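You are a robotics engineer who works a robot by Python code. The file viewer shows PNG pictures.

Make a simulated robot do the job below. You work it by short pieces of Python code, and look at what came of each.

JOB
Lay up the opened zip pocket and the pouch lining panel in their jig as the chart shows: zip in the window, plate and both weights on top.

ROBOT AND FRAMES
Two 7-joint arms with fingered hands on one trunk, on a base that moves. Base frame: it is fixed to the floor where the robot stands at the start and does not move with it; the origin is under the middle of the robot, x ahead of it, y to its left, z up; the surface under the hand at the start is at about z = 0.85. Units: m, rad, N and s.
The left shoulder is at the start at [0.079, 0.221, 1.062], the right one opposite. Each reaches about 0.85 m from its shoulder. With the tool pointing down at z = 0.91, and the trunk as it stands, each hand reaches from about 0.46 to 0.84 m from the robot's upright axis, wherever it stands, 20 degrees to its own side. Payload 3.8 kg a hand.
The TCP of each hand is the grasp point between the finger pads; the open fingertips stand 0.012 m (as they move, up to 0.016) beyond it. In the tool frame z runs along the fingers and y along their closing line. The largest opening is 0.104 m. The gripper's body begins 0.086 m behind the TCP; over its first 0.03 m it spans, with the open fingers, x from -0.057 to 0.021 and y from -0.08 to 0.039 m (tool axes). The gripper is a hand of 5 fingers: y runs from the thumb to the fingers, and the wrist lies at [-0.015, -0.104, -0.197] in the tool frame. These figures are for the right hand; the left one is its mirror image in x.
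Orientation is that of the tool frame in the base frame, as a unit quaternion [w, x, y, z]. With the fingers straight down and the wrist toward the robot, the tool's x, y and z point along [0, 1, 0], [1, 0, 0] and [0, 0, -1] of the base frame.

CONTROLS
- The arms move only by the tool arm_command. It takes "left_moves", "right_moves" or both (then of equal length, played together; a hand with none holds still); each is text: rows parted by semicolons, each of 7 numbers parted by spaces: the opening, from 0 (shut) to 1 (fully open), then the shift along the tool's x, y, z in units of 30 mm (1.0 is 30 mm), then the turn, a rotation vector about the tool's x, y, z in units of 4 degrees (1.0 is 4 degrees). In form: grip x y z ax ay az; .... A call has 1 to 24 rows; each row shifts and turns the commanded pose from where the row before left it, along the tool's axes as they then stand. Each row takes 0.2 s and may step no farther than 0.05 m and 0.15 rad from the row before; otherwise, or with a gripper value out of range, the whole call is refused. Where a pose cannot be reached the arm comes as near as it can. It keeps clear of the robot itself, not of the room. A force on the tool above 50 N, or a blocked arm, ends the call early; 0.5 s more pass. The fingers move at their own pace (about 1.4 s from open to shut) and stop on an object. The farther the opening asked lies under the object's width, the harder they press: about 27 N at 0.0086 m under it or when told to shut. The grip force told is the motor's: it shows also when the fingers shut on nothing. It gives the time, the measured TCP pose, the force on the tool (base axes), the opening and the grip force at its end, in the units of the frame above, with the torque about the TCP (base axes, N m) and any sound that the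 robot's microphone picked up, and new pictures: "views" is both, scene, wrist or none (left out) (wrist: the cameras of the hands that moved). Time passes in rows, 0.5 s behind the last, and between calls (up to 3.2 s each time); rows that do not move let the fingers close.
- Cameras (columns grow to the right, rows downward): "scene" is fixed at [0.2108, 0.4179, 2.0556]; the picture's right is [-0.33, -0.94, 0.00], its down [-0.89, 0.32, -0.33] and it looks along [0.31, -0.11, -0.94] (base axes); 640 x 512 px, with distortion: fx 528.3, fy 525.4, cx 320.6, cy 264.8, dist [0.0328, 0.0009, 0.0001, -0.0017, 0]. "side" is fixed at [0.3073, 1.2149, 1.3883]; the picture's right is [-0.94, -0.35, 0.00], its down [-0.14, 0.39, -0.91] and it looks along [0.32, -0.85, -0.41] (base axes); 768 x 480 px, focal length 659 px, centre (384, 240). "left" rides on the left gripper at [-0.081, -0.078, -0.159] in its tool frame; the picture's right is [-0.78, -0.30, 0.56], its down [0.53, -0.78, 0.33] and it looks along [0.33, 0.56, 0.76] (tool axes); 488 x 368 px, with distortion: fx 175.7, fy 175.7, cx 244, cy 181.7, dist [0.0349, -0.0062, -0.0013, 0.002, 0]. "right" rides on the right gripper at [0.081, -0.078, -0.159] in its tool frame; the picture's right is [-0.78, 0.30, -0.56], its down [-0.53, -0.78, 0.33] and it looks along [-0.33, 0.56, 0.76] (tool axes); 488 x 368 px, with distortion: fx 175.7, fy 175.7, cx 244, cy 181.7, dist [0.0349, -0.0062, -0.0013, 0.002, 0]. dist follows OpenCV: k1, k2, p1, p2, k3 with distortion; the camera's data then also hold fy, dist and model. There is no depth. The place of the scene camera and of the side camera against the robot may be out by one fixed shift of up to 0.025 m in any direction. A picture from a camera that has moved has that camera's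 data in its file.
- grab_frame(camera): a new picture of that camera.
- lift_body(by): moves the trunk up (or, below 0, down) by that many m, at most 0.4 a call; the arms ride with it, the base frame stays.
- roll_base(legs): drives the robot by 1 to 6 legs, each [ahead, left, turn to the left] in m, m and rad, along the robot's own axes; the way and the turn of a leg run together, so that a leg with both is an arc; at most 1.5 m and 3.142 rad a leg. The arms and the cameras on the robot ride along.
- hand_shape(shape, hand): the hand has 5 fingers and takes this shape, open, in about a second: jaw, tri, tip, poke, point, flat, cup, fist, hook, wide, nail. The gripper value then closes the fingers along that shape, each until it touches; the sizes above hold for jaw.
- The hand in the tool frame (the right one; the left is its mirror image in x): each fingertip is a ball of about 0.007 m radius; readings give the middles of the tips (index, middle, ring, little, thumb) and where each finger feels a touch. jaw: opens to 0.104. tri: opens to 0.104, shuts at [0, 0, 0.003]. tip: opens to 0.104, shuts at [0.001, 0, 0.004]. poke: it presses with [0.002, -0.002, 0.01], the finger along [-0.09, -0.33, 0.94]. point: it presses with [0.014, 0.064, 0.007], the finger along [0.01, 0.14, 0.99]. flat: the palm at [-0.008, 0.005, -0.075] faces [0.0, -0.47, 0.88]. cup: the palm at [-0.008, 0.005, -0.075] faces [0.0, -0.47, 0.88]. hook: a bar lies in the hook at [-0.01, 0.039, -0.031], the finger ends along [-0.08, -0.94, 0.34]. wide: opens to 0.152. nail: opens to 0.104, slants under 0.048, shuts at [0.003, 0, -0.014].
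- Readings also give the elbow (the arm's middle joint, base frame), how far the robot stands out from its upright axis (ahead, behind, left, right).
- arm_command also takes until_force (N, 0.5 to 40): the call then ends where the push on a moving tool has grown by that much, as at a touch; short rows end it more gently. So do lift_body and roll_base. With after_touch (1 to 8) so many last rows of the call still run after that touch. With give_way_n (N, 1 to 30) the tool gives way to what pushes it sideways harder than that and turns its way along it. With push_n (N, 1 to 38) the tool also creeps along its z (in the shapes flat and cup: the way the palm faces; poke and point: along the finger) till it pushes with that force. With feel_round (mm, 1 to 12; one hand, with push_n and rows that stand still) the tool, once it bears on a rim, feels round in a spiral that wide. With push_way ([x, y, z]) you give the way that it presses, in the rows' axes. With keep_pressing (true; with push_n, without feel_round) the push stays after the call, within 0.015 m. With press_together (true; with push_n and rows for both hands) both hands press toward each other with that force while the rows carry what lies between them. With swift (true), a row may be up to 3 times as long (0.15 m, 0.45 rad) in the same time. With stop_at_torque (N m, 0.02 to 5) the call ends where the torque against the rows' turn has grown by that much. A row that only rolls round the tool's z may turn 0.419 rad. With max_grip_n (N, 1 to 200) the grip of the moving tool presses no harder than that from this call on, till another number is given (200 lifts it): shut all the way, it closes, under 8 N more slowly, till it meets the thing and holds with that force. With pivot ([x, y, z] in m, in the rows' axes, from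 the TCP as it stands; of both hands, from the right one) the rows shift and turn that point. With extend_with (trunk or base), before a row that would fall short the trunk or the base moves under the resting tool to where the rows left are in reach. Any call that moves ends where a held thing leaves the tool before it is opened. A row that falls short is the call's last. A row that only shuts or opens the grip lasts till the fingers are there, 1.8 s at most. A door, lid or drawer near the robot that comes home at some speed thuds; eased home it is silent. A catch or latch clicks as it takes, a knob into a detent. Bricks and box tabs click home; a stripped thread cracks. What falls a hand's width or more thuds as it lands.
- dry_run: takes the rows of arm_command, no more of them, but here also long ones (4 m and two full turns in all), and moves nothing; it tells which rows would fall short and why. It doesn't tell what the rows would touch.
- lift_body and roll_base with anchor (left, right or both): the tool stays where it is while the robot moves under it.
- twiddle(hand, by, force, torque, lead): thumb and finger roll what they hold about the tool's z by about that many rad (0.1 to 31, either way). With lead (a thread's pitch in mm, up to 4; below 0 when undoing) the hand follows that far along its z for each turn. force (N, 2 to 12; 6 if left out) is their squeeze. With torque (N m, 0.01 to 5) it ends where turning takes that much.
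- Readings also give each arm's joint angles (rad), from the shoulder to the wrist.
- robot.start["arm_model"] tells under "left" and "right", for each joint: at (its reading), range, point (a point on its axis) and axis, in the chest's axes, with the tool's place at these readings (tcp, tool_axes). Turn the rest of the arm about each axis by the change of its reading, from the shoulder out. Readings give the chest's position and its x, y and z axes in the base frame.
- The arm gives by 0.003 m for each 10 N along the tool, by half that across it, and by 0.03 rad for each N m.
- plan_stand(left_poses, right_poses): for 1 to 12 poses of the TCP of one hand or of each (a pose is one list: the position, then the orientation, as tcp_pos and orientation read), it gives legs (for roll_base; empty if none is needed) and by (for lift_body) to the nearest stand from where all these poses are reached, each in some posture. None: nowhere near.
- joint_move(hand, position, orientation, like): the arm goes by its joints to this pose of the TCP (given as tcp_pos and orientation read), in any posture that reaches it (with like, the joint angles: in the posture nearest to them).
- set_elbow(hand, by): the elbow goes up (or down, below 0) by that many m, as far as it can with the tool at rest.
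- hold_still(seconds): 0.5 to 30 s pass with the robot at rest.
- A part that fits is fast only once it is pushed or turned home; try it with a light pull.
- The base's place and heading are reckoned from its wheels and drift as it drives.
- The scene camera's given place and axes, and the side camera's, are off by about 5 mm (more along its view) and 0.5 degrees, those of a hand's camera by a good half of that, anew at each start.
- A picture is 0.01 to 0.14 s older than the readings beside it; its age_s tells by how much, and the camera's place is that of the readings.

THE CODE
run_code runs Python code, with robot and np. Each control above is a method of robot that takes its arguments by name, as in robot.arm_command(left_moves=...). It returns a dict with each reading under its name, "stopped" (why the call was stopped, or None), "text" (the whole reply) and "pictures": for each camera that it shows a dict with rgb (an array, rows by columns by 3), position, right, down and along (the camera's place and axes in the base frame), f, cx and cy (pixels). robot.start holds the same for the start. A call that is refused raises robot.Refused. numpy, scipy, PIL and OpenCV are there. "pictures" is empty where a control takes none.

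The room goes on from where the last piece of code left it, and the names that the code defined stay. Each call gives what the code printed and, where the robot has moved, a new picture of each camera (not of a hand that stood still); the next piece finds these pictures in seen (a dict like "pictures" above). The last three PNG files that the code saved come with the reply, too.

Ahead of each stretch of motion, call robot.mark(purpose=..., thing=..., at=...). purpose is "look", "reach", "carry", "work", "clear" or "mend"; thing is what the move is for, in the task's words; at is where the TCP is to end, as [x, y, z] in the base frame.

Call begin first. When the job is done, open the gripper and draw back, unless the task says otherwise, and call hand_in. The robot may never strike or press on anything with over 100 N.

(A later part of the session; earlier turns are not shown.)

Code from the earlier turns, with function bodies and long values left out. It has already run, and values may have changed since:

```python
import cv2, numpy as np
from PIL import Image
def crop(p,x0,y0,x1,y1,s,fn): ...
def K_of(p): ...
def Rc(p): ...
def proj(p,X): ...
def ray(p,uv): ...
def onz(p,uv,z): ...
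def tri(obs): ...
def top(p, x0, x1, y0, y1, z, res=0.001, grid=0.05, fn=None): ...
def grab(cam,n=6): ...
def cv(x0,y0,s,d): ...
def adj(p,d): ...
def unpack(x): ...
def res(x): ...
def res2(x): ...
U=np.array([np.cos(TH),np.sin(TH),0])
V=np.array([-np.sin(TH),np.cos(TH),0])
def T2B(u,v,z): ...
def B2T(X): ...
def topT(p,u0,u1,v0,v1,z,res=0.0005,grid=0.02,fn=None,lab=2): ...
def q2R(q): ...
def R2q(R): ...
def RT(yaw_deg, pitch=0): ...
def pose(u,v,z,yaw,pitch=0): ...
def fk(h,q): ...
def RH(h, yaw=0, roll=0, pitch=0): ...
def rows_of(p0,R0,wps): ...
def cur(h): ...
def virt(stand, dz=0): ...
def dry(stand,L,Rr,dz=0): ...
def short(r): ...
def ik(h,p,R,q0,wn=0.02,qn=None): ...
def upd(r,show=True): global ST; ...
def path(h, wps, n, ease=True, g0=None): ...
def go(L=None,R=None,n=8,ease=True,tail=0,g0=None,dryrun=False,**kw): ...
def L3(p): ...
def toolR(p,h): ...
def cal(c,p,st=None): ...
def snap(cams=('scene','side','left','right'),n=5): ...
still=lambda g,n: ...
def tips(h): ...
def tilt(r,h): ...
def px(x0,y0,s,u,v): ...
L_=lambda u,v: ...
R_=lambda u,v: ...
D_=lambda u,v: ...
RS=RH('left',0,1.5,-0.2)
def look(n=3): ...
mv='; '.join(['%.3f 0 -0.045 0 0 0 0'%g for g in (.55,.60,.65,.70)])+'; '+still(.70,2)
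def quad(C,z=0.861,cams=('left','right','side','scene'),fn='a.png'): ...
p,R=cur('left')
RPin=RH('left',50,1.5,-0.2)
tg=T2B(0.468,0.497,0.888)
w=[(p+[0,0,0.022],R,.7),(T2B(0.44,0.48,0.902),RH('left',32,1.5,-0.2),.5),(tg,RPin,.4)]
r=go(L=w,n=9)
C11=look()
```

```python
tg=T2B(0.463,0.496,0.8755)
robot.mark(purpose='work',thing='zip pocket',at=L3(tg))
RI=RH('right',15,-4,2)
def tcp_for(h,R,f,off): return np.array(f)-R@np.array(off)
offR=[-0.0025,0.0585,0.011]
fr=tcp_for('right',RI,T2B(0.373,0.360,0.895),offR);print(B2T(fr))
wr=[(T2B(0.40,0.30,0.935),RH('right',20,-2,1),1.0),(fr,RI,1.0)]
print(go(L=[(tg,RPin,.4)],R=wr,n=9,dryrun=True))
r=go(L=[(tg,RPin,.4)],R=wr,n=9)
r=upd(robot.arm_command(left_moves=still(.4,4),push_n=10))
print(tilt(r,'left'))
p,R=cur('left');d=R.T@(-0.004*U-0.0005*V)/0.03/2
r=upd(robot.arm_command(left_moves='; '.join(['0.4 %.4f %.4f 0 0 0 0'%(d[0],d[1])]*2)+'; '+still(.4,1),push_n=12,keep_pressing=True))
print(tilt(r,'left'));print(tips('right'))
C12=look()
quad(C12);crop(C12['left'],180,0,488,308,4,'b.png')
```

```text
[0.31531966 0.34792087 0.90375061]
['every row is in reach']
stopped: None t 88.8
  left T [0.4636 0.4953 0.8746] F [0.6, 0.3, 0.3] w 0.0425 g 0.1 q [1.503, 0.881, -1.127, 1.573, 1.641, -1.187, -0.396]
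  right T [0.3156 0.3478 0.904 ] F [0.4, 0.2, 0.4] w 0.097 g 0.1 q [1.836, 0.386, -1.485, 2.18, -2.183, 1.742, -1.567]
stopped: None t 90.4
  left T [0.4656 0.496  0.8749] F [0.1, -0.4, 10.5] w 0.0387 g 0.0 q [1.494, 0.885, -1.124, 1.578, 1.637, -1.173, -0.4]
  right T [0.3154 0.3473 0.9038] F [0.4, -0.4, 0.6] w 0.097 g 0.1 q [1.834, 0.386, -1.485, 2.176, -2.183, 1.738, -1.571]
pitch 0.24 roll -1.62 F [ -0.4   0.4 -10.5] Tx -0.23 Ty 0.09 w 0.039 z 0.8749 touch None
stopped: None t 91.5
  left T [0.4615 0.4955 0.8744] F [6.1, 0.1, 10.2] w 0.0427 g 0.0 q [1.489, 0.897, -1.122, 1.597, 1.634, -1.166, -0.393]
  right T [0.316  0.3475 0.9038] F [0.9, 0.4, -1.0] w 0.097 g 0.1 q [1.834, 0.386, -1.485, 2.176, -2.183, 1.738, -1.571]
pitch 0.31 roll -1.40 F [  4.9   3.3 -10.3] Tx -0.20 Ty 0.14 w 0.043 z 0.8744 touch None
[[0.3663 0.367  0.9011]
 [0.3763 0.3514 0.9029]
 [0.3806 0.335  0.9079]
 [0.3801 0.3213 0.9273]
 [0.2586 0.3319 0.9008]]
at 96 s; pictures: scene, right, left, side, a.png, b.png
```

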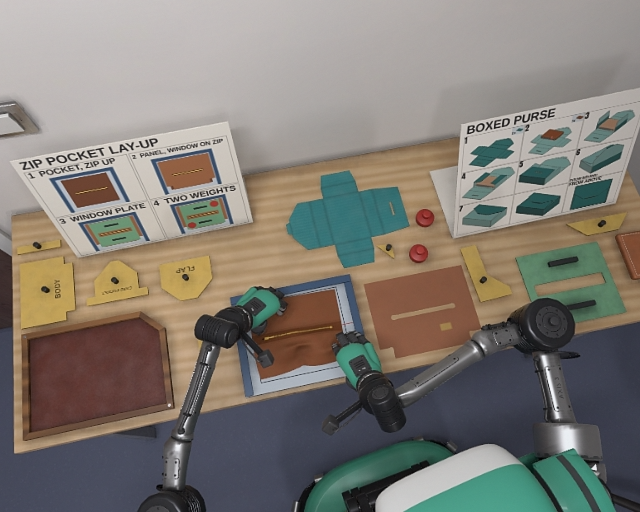

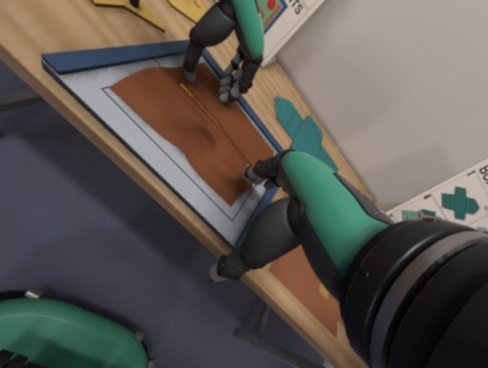

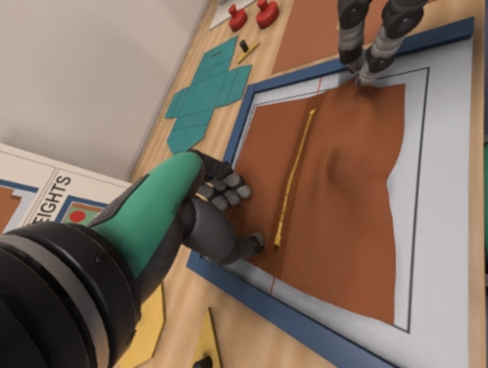

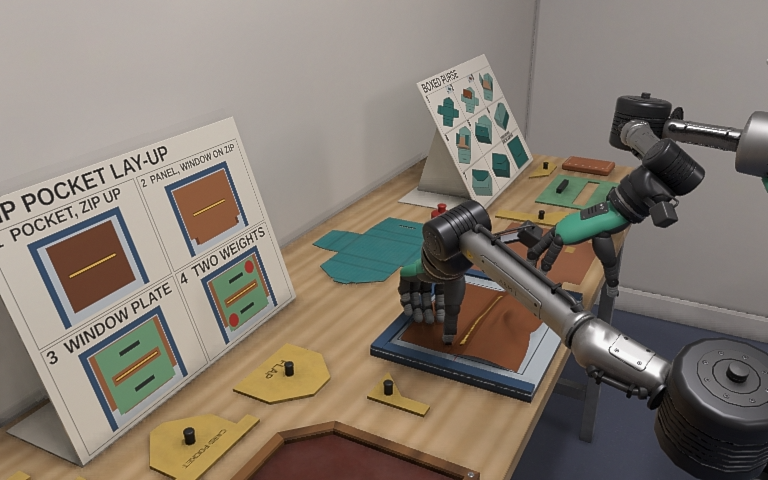

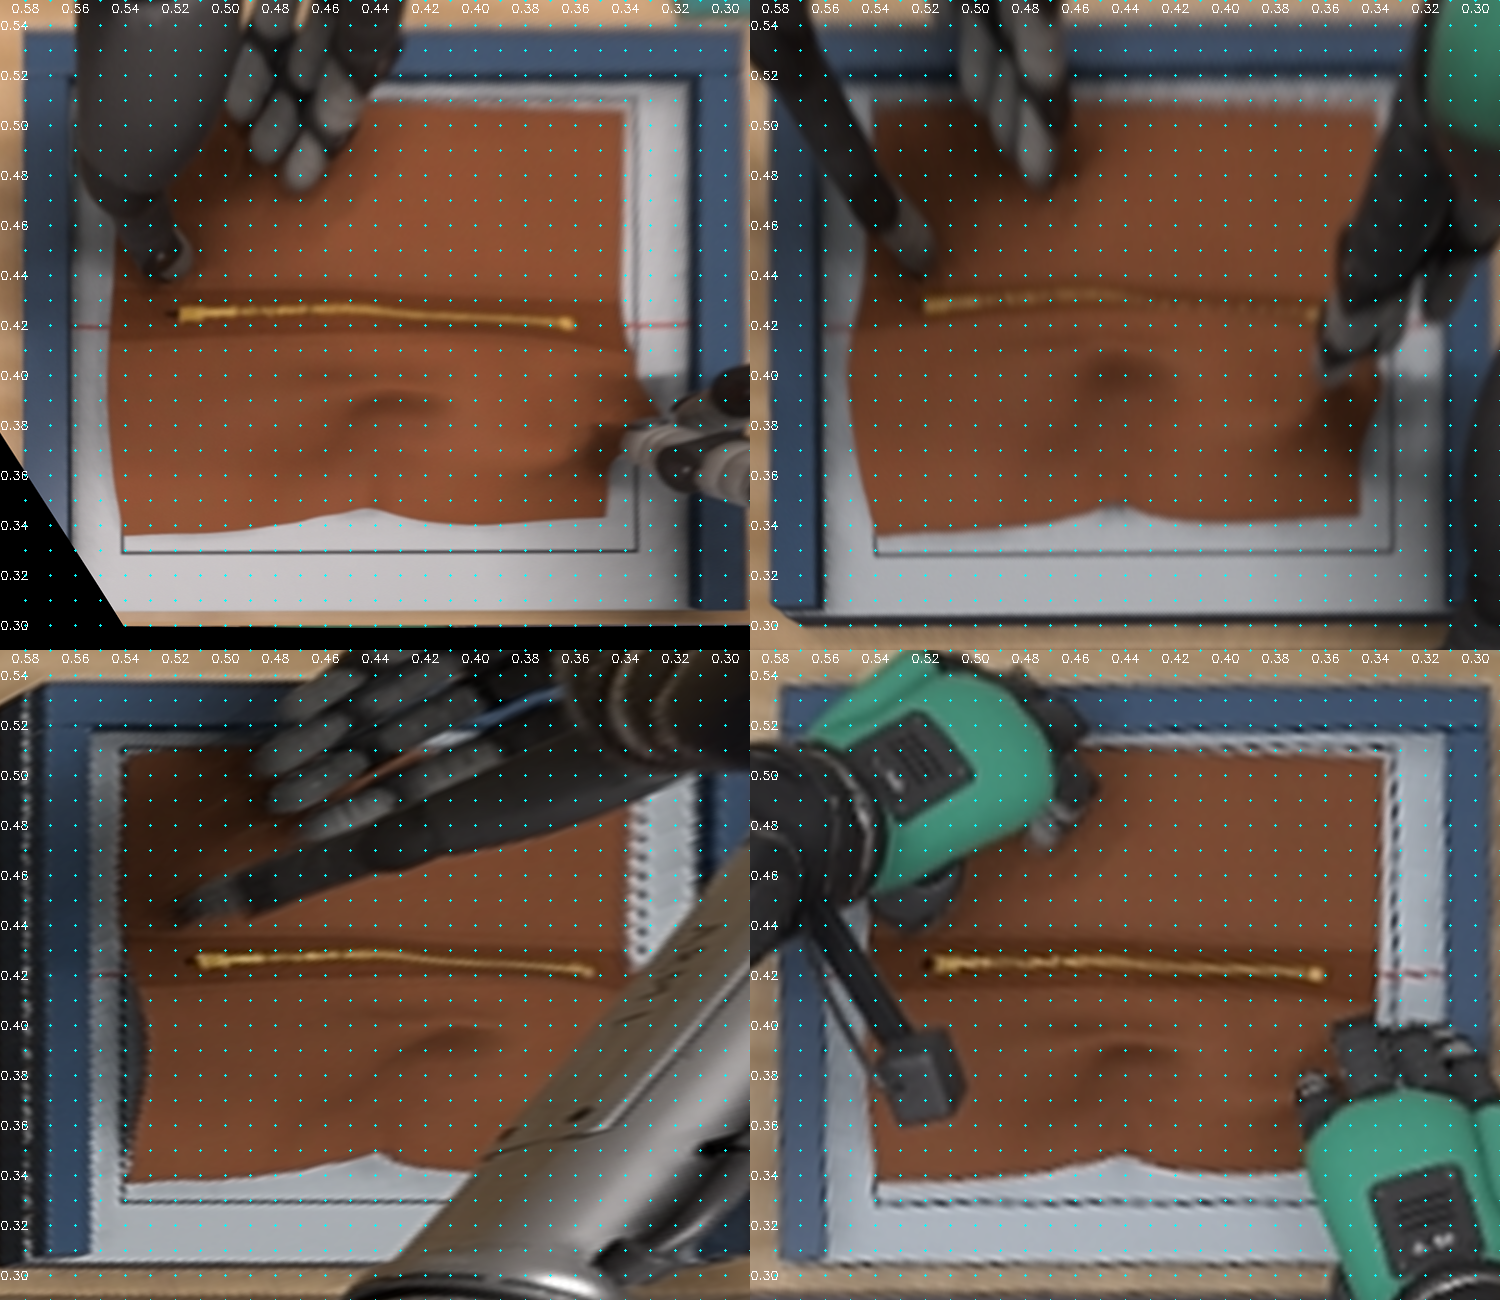

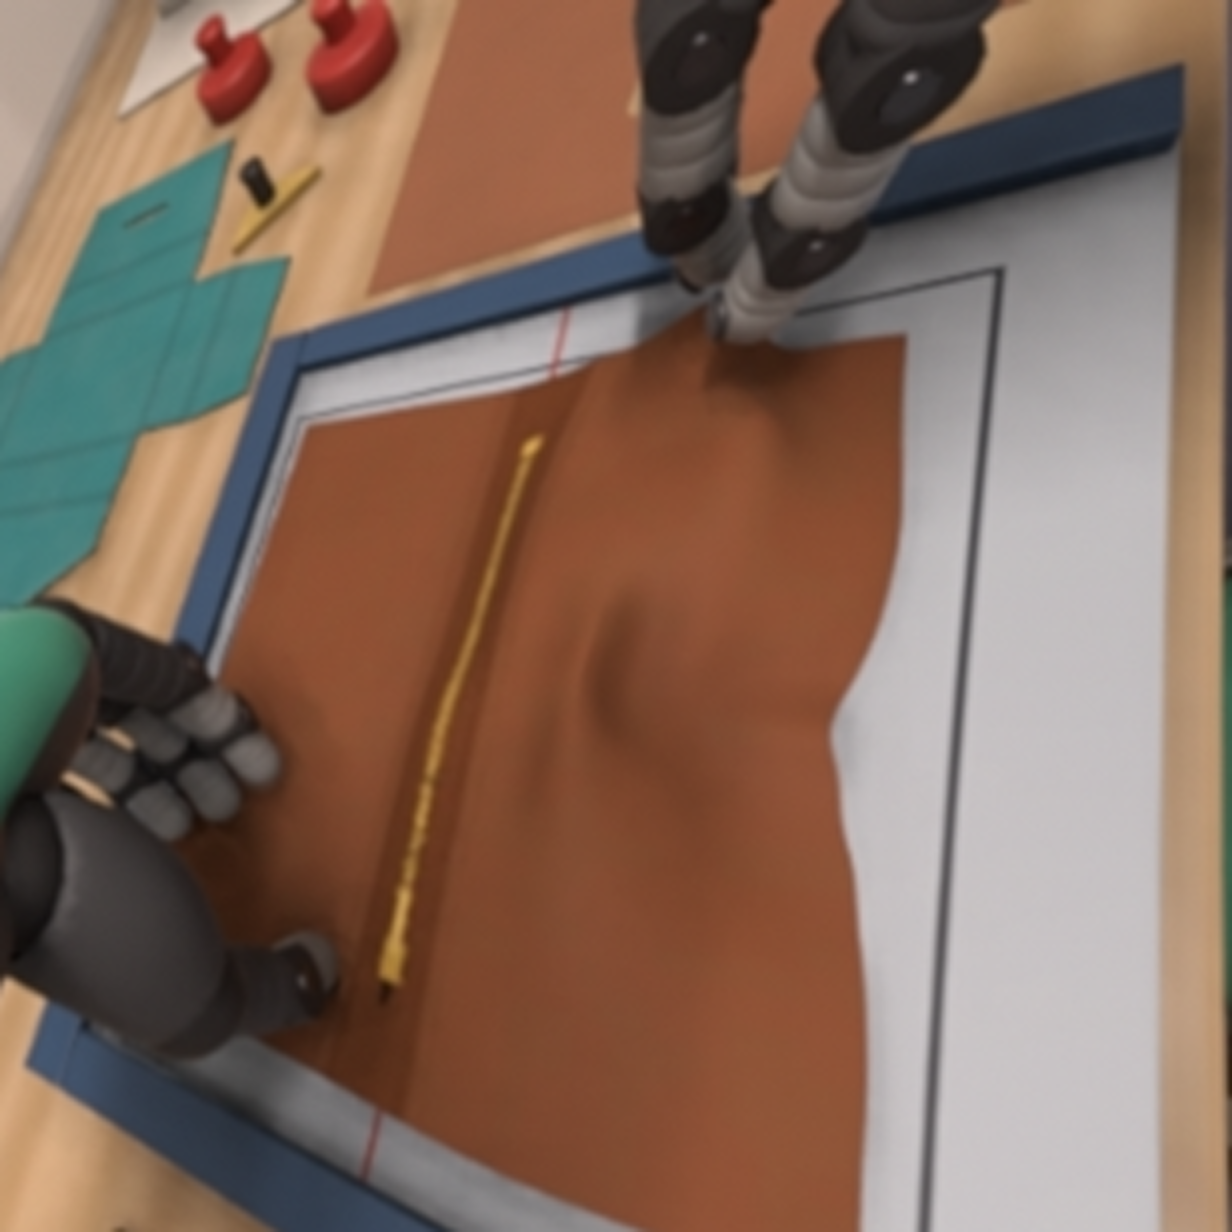

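```python
p,R=cur('right')
tg=p+0.010*U+0.003*V;tg[2]=0.8745
robot.mark(purpose='work',thing='zip pocket',at=L3(tg))
r=go(R=[(p+[0,0,-0.012]+0.002*V,R,1),(tg,R,1)],n=5)
r=upd(robot.arm_command(right_moves=still(1,4),push_n=6))
print(tilt(r,'right'));print(tips('right'))
C12=look(2)
crop(C12['left'],240,0,488,248,5,'b.png');crop(C12['side'],440,270,600,380,8,'c.png')
```

```text
stopped: None t 98.2
  left T [0.4608 0.4952 0.8754] F [1.4, 1.0, 11.3] w 0.0416 g 0.0 q [1.487, 0.897, -1.121, 1.597, 1.635, -1.168, -0.394]
  right T [0.3262 0.3495 0.8762] F [0.8, 0.9, -0.7] w 0.097 g 0.2 q [1.798, 0.387, -1.55, 2.15, -2.253, 1.684, -1.567]
stopped: None t 99.8
  left T [0.4606 0.495  0.8754] F [2.7, 1.4, 12.6] w 0.0406 g 0.1 q [1.485, 0.897, -1.121, 1.599, 1.634, -1.166, -0.393]
  right T [0.3263 0.3493 0.87  ] F [-1.2, -1.2, 5.1] w 0.0972 g 0.0 q [1.792, 0.389, -1.566, 2.155, -2.278, 1.677, -1.557]
pitch 2.76 roll -3.83 F [-1.4 -1.1 -5.1] Tx -0.31 Ty -0.05 w 0.097 z 0.8700 touch [None, [-0.007, 0.0625, 0.0112], None, None, None]
[[0.3828 0.3701 0.8711]
 [0.3866 0.3534 0.8698]
 [0.3909 0.337  0.8749]
 [0.3902 0.3233 0.8943]
 [0.2691 0.3334 0.8663]]
at 103 s; pictures: scene, right, side, b.png, c.png
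```

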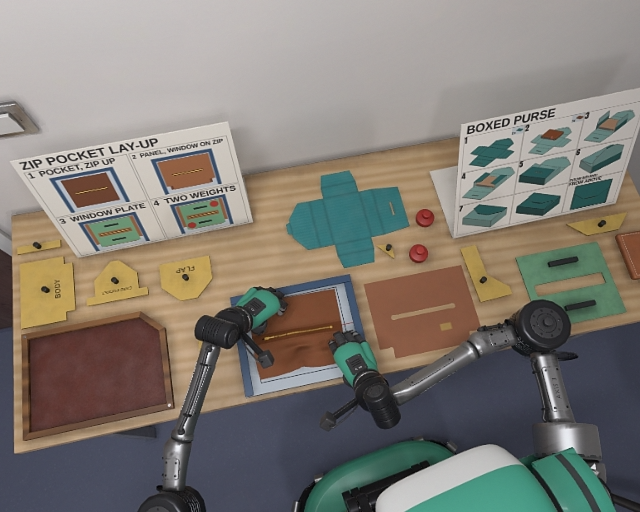

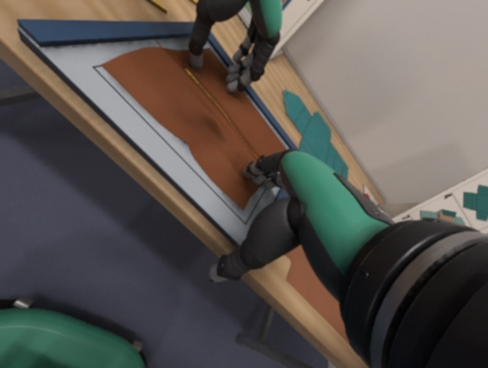

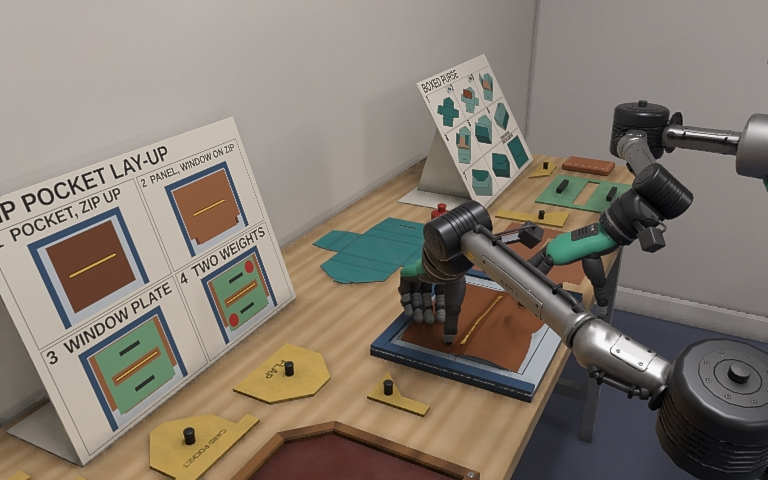

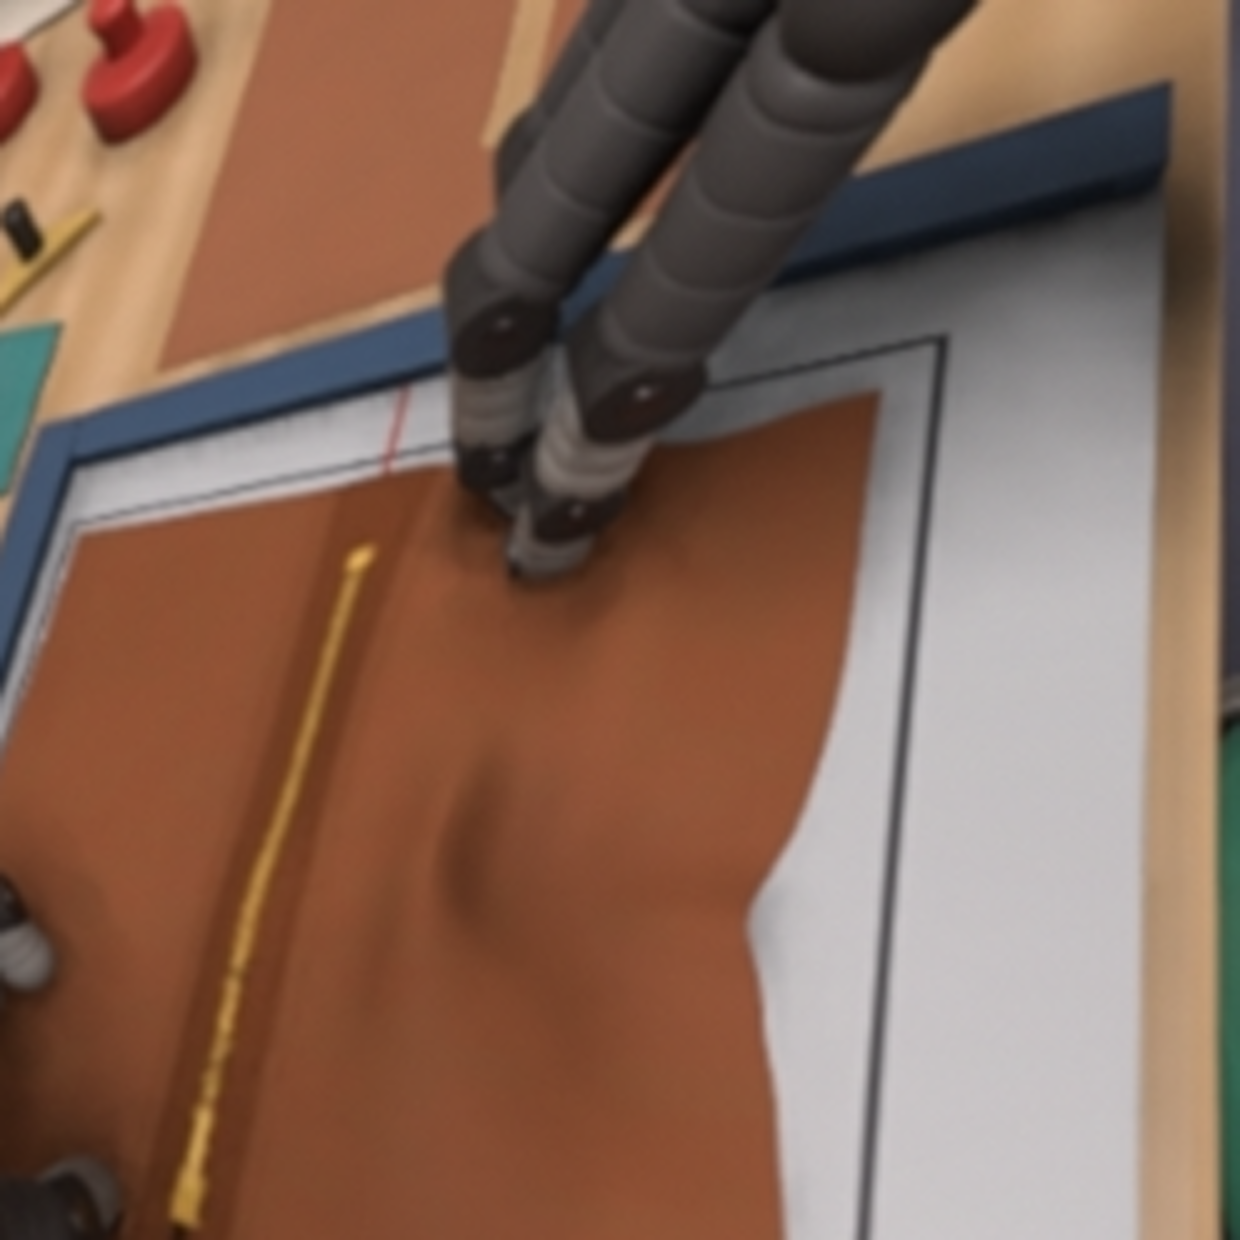

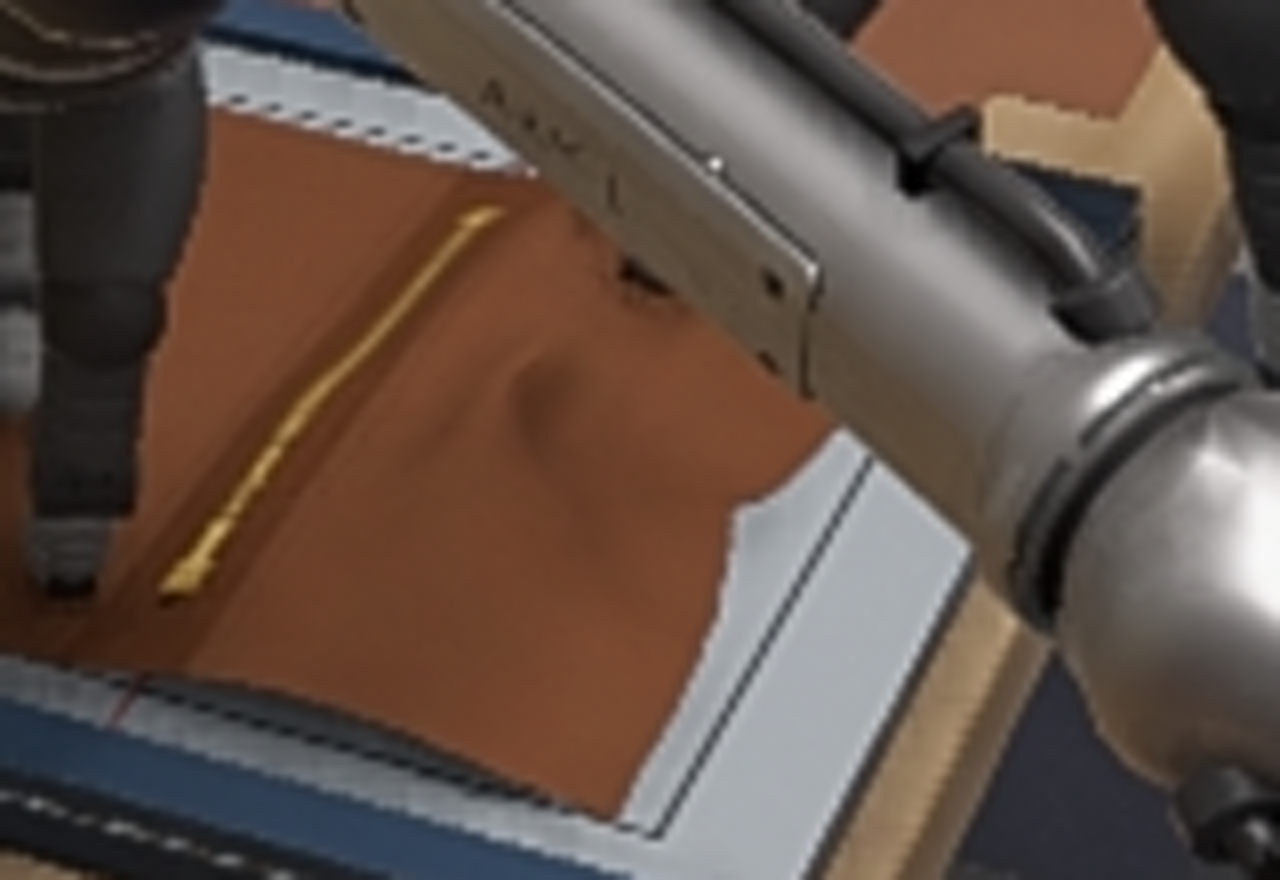

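```python
def slide(h,d,n,g,push,tail=0,**kw):
    p,R=cur(h);e=R.T@np.array(d)/0.03/n
    mv='; '.join(['%.3f %.4f %.4f 0 0 0 0'%(g,e[0],e[1])]*n+['%.3f 0 0 0 0 0 0'%g]*tail)
    return upd(robot.arm_command(**{h+'_moves':mv},push_n=push,**kw))
r=slide('right',-0.011*U,4,1,4)
print(tilt(r,'right'));print(tips('right'))
C12=look(2)
crop(C12['left'],240,0,488,248,5,'b.png');quad(C12,cams=('left','scene'))
```

```text
stopped: None t 106.2
  left T [0.4604 0.4947 0.8752] F [0.7, 0.6, 11.8] w 0.0425 g 0.1 q [1.487, 0.897, -1.121, 1.597, 1.635, -1.169, -0.394]
  right T [0.317  0.3499 0.8671] F [2.0, -1.1, 5.3] w 0.0948 g 0.0 q [1.791, 0.379, -1.569, 2.176, -2.279, 1.7, -1.529]
pitch 2.86 roll -3.75 F [-1.7  2.1 -5.1] Tx -0.29 Ty -0.03 w 0.095 z 0.8671 touch [None, [-0.0066, 0.0651, 0.011], None, None, None]
[[0.3728 0.3705 0.8676]
 [0.3794 0.3551 0.8685]
 [0.3815 0.3372 0.872 ]
 [0.3807 0.3234 0.8914]
 [0.2597 0.3343 0.8633]]
at 109 s; pictures: scene, right, side, b.png, a.png
```

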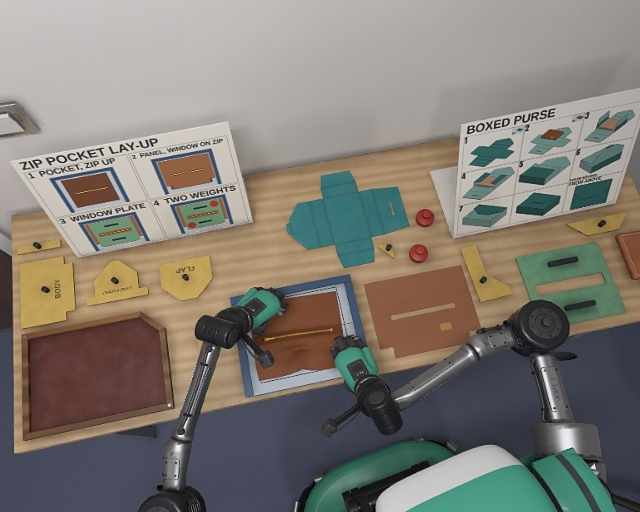

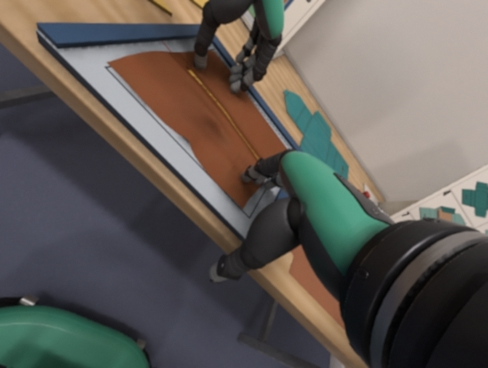

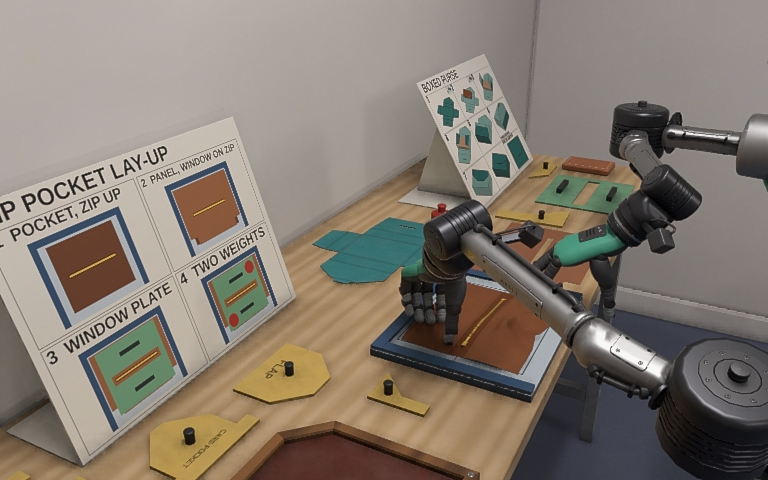

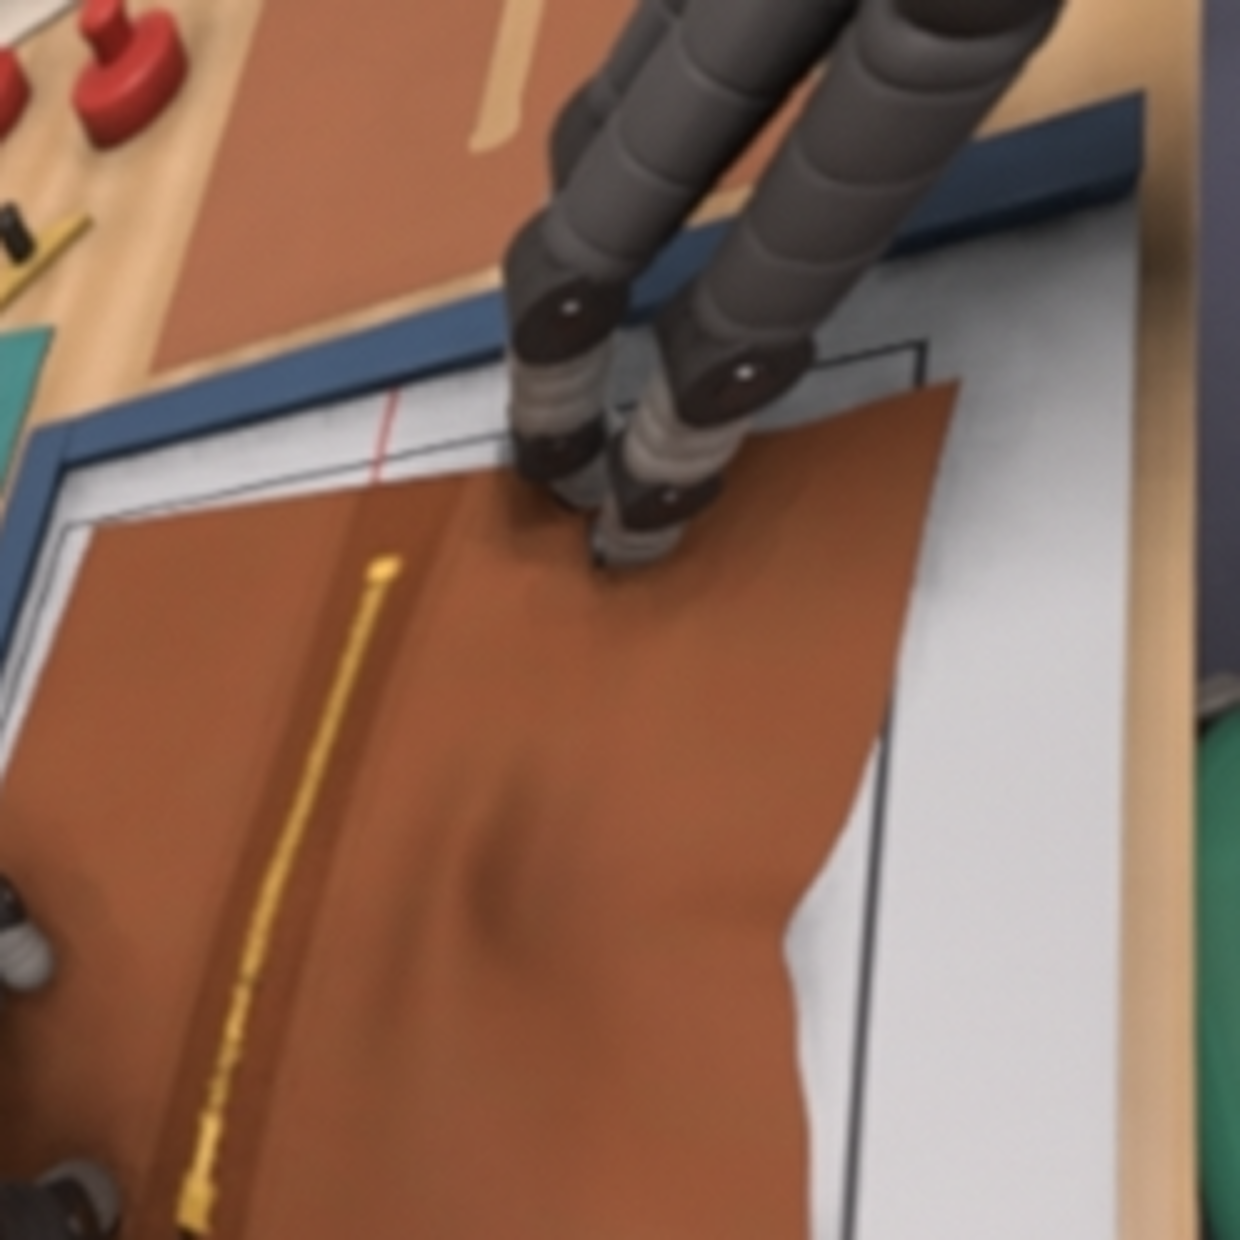

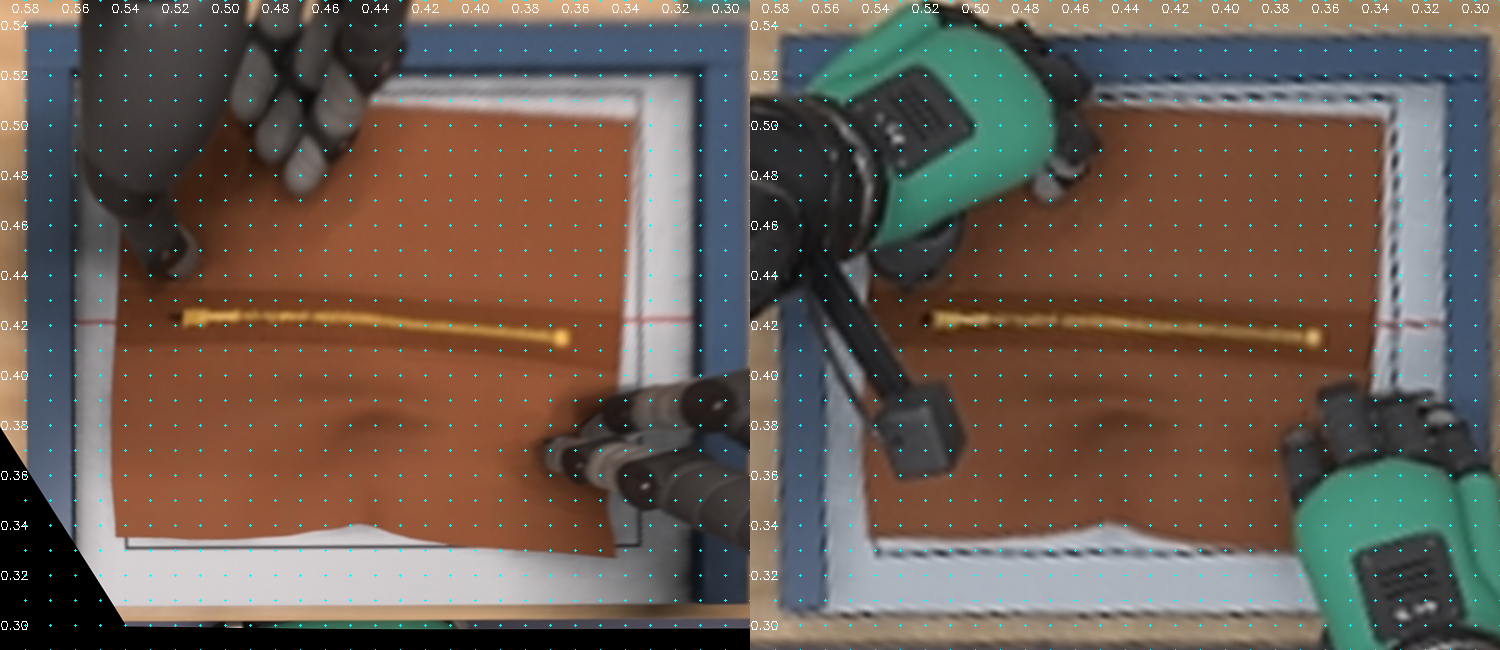

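```python
r=slide('right',0.0075*U-0.003*V,3,1,5,tail=1)
C12=look(2);a=topT(C12['scene'],0.29,0.55,0.29,0.59,0.861,res=0.0004,grid=0.01)
p,R=cur('right')
fr=tcp_for('right',RI,T2B(0.388,0.443,0.893),offR)
robot.mark(purpose='work',thing='zip pocket',at=L3(fr))
r=go(R=[(p+[0,0,0.025],R,1),(fr+[0,0,0.005]-0.03*V,RI,1),(fr,RI,1)],n=7)
print(tips('right'))
C12=look(2)
crop(C12['left'],240,0,488,248,5,'b.png');quad(C12,cams=('left','scene'));Image.fromarray(a).save('c.png')
```

```text
stopped: None t 112.6
  left T [0.4595 0.4945 0.8753] F [-0.9, -0.3, 12.1] w 0.0427 g 0.0 q [1.485, 0.895, -1.121, 1.599, 1.635, -1.169, -0.391]
  right T [0.3213 0.3492 0.8714] F [-0.5, 4.6, 5.4] w 0.0938 g 0.0 q [1.794, 0.396, -1.562, 2.173, -2.274, 1.677, -1.553]
stopped: None t 118.4
  left T [0.4609 0.4934 0.8742] F [-0.5, -1.2, 12.4] w 0.0413 g 0.1 q [1.485, 0.895, -1.119, 1.599, 1.637, -1.169, -0.394]
  right T [0.334  0.4272 0.8969] F [-0.6, -0.3, -0.8] w 0.0947 g 0.0 q [1.85, 0.122, -1.522, 1.857, -2.192, 1.688, -1.604]
[[0.3886 0.4479 0.8954]
 [0.3943 0.4312 0.8961]
 [0.3986 0.4149 0.9006]
 [0.3983 0.4013 0.9203]
 [0.2767 0.4113 0.8945]]
at 122 s; pictures: scene, right, side, b.png, a.png, c.png
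```

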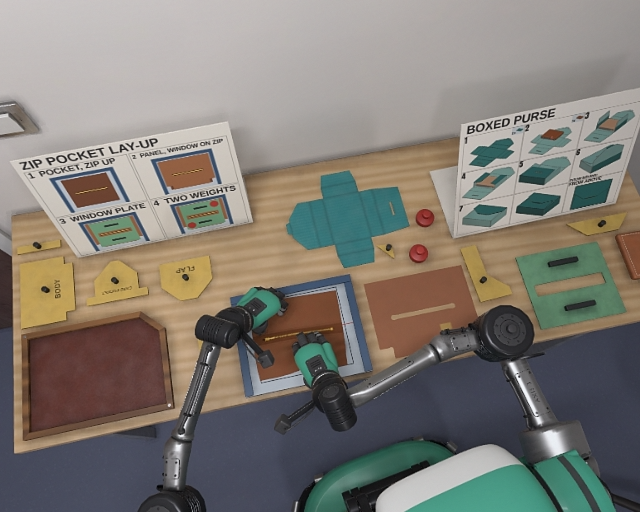

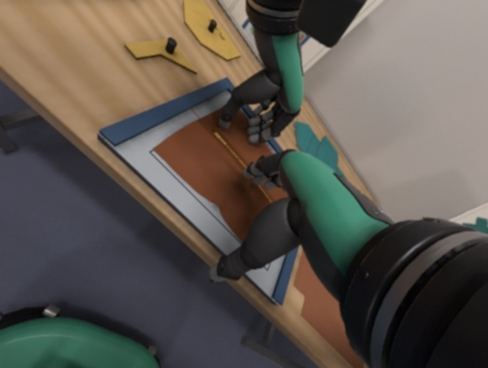

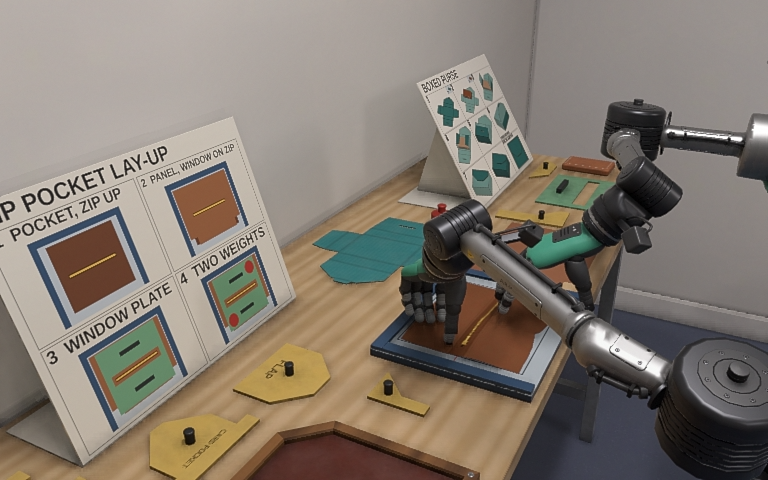

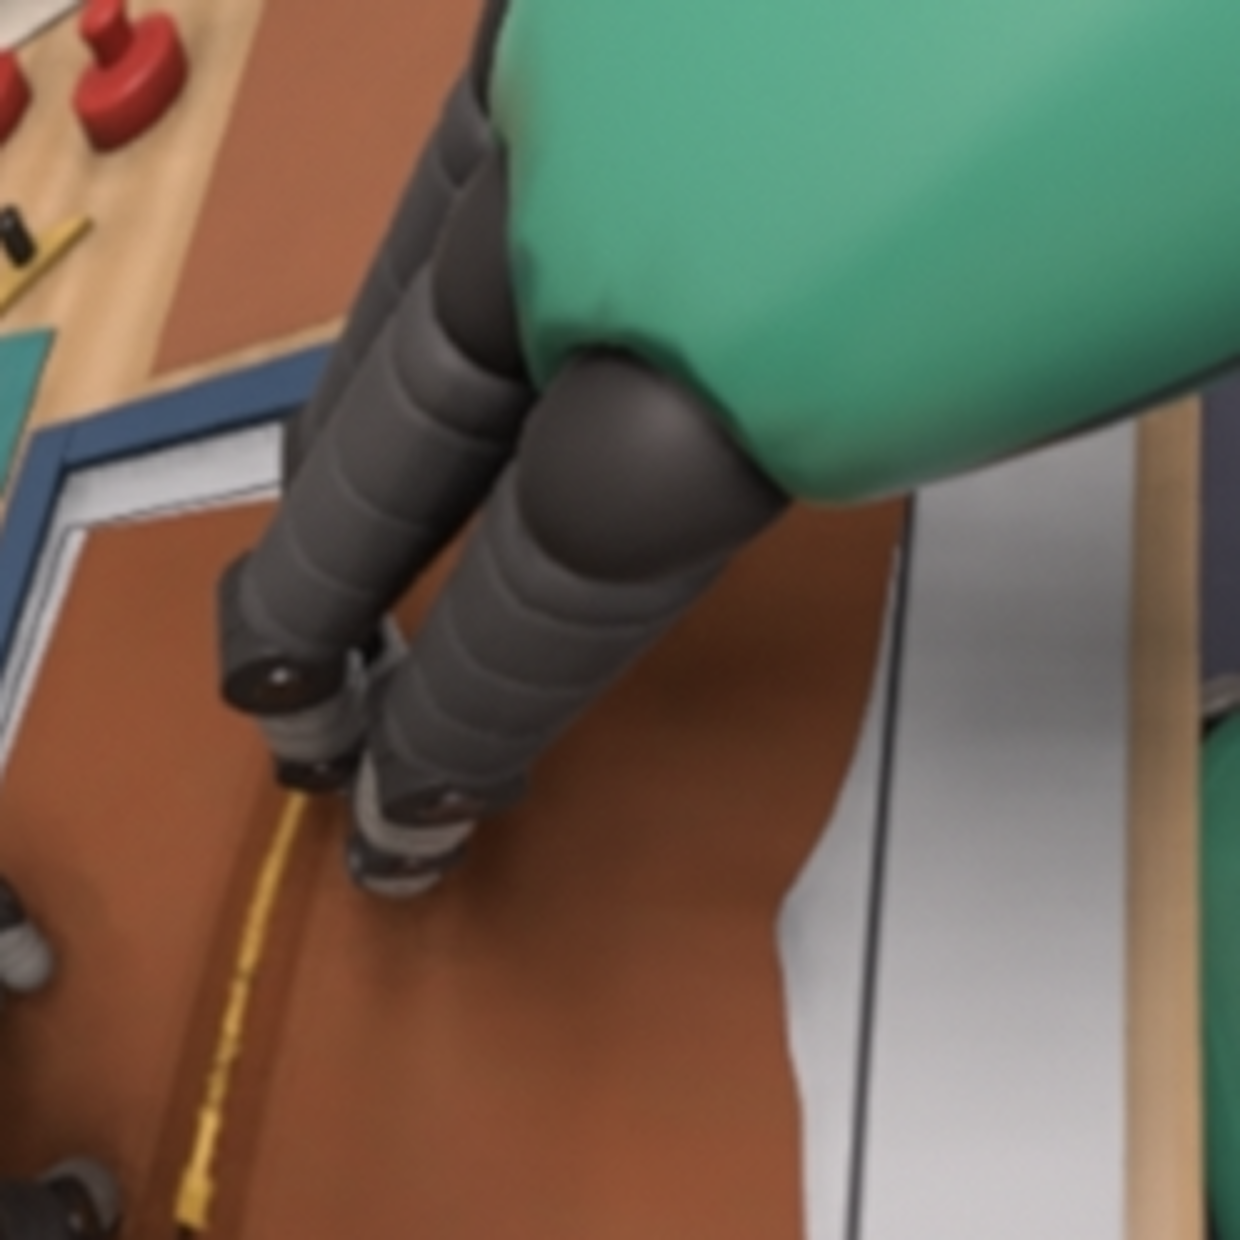

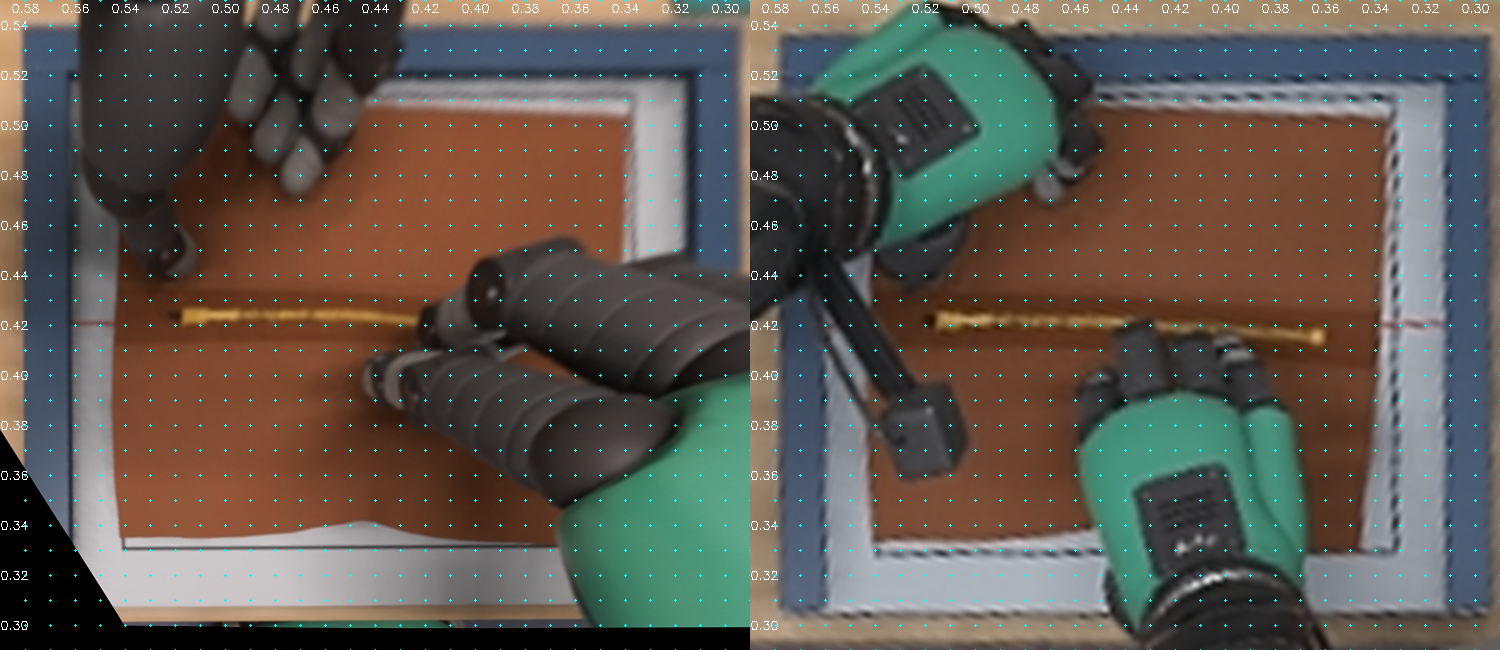

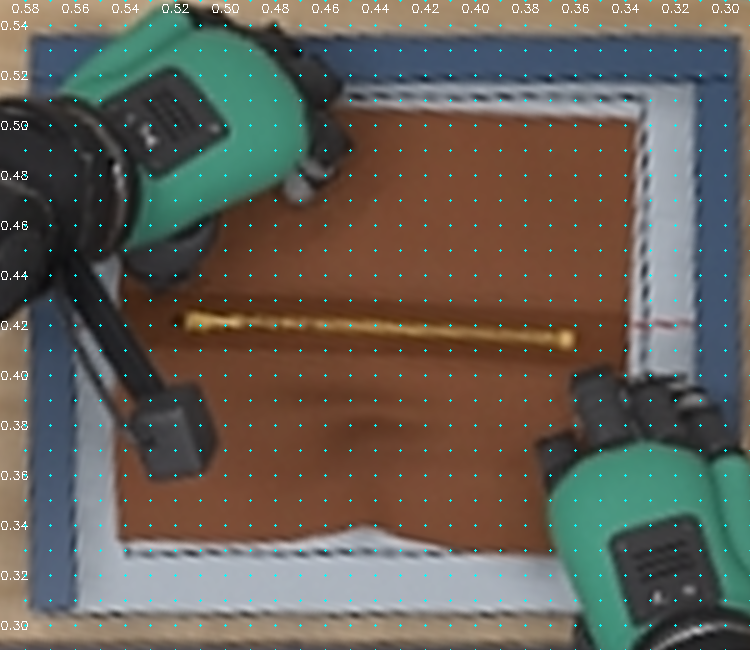

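```python
p,R=cur('right')
tg=p-0.004*U+0.005*V;tg[2]=0.8735
robot.mark(purpose='work',thing='zip pocket',at=L3(tg))
r=go(R=[(tg,R,1)],n=4)
r=upd(robot.arm_command(right_moves=still(1,6),push_n=7))
print(tilt(r,'right'));print(tips('right'))
C12=look(2)
crop(C12['left'],240,40,488,330,4,'b.png');quad(C12,cams=('left','scene'));crop(C12['side'],400,270,600,390,7,'c.png')
```

```text
stopped: None t 123.4
  left T [0.4594 0.4945 0.874 ] F [-0.6, 0.4, 12.5] w 0.0422 g 0.1 q [1.487, 0.897, -1.121, 1.6, 1.635, -1.169, -0.391]
  right T [0.3293 0.4335 0.8754] F [0.0, 0.0, -0.1] w 0.0947 g 0.0 q [1.822, 0.098, -1.566, 1.847, -2.229, 1.665, -1.571]
stopped: None t 125.2
  left T [0.4594 0.4948 0.8742] F [1.2, -0.8, 12.2] w 0.0401 g 0.0 q [1.487, 0.895, -1.121, 1.599, 1.634, -1.169, -0.391]
  right T [0.3275 0.4337 0.87  ] F [-1.7, 0.3, 7.4] w 0.0952 g 0.1 q [1.819, 0.101, -1.581, 1.857, -2.251, 1.66, -1.557]
pitch 2.41 roll -4.13 F [-0.  -1.3 -7.5] Tx -0.42 Ty -0.08 w 0.095 z 0.8700 touch [None, [-0.0069, 0.0618, 0.0116], None, None, None]
[[0.3821 0.4545 0.8694]
 [0.3876 0.4381 0.8694]
 [0.3921 0.4214 0.8747]
 [0.3914 0.4078 0.8942]
 [0.2702 0.4178 0.8666]]
at 128 s; pictures: scene, right, side, b.png, a.png, c.png
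```

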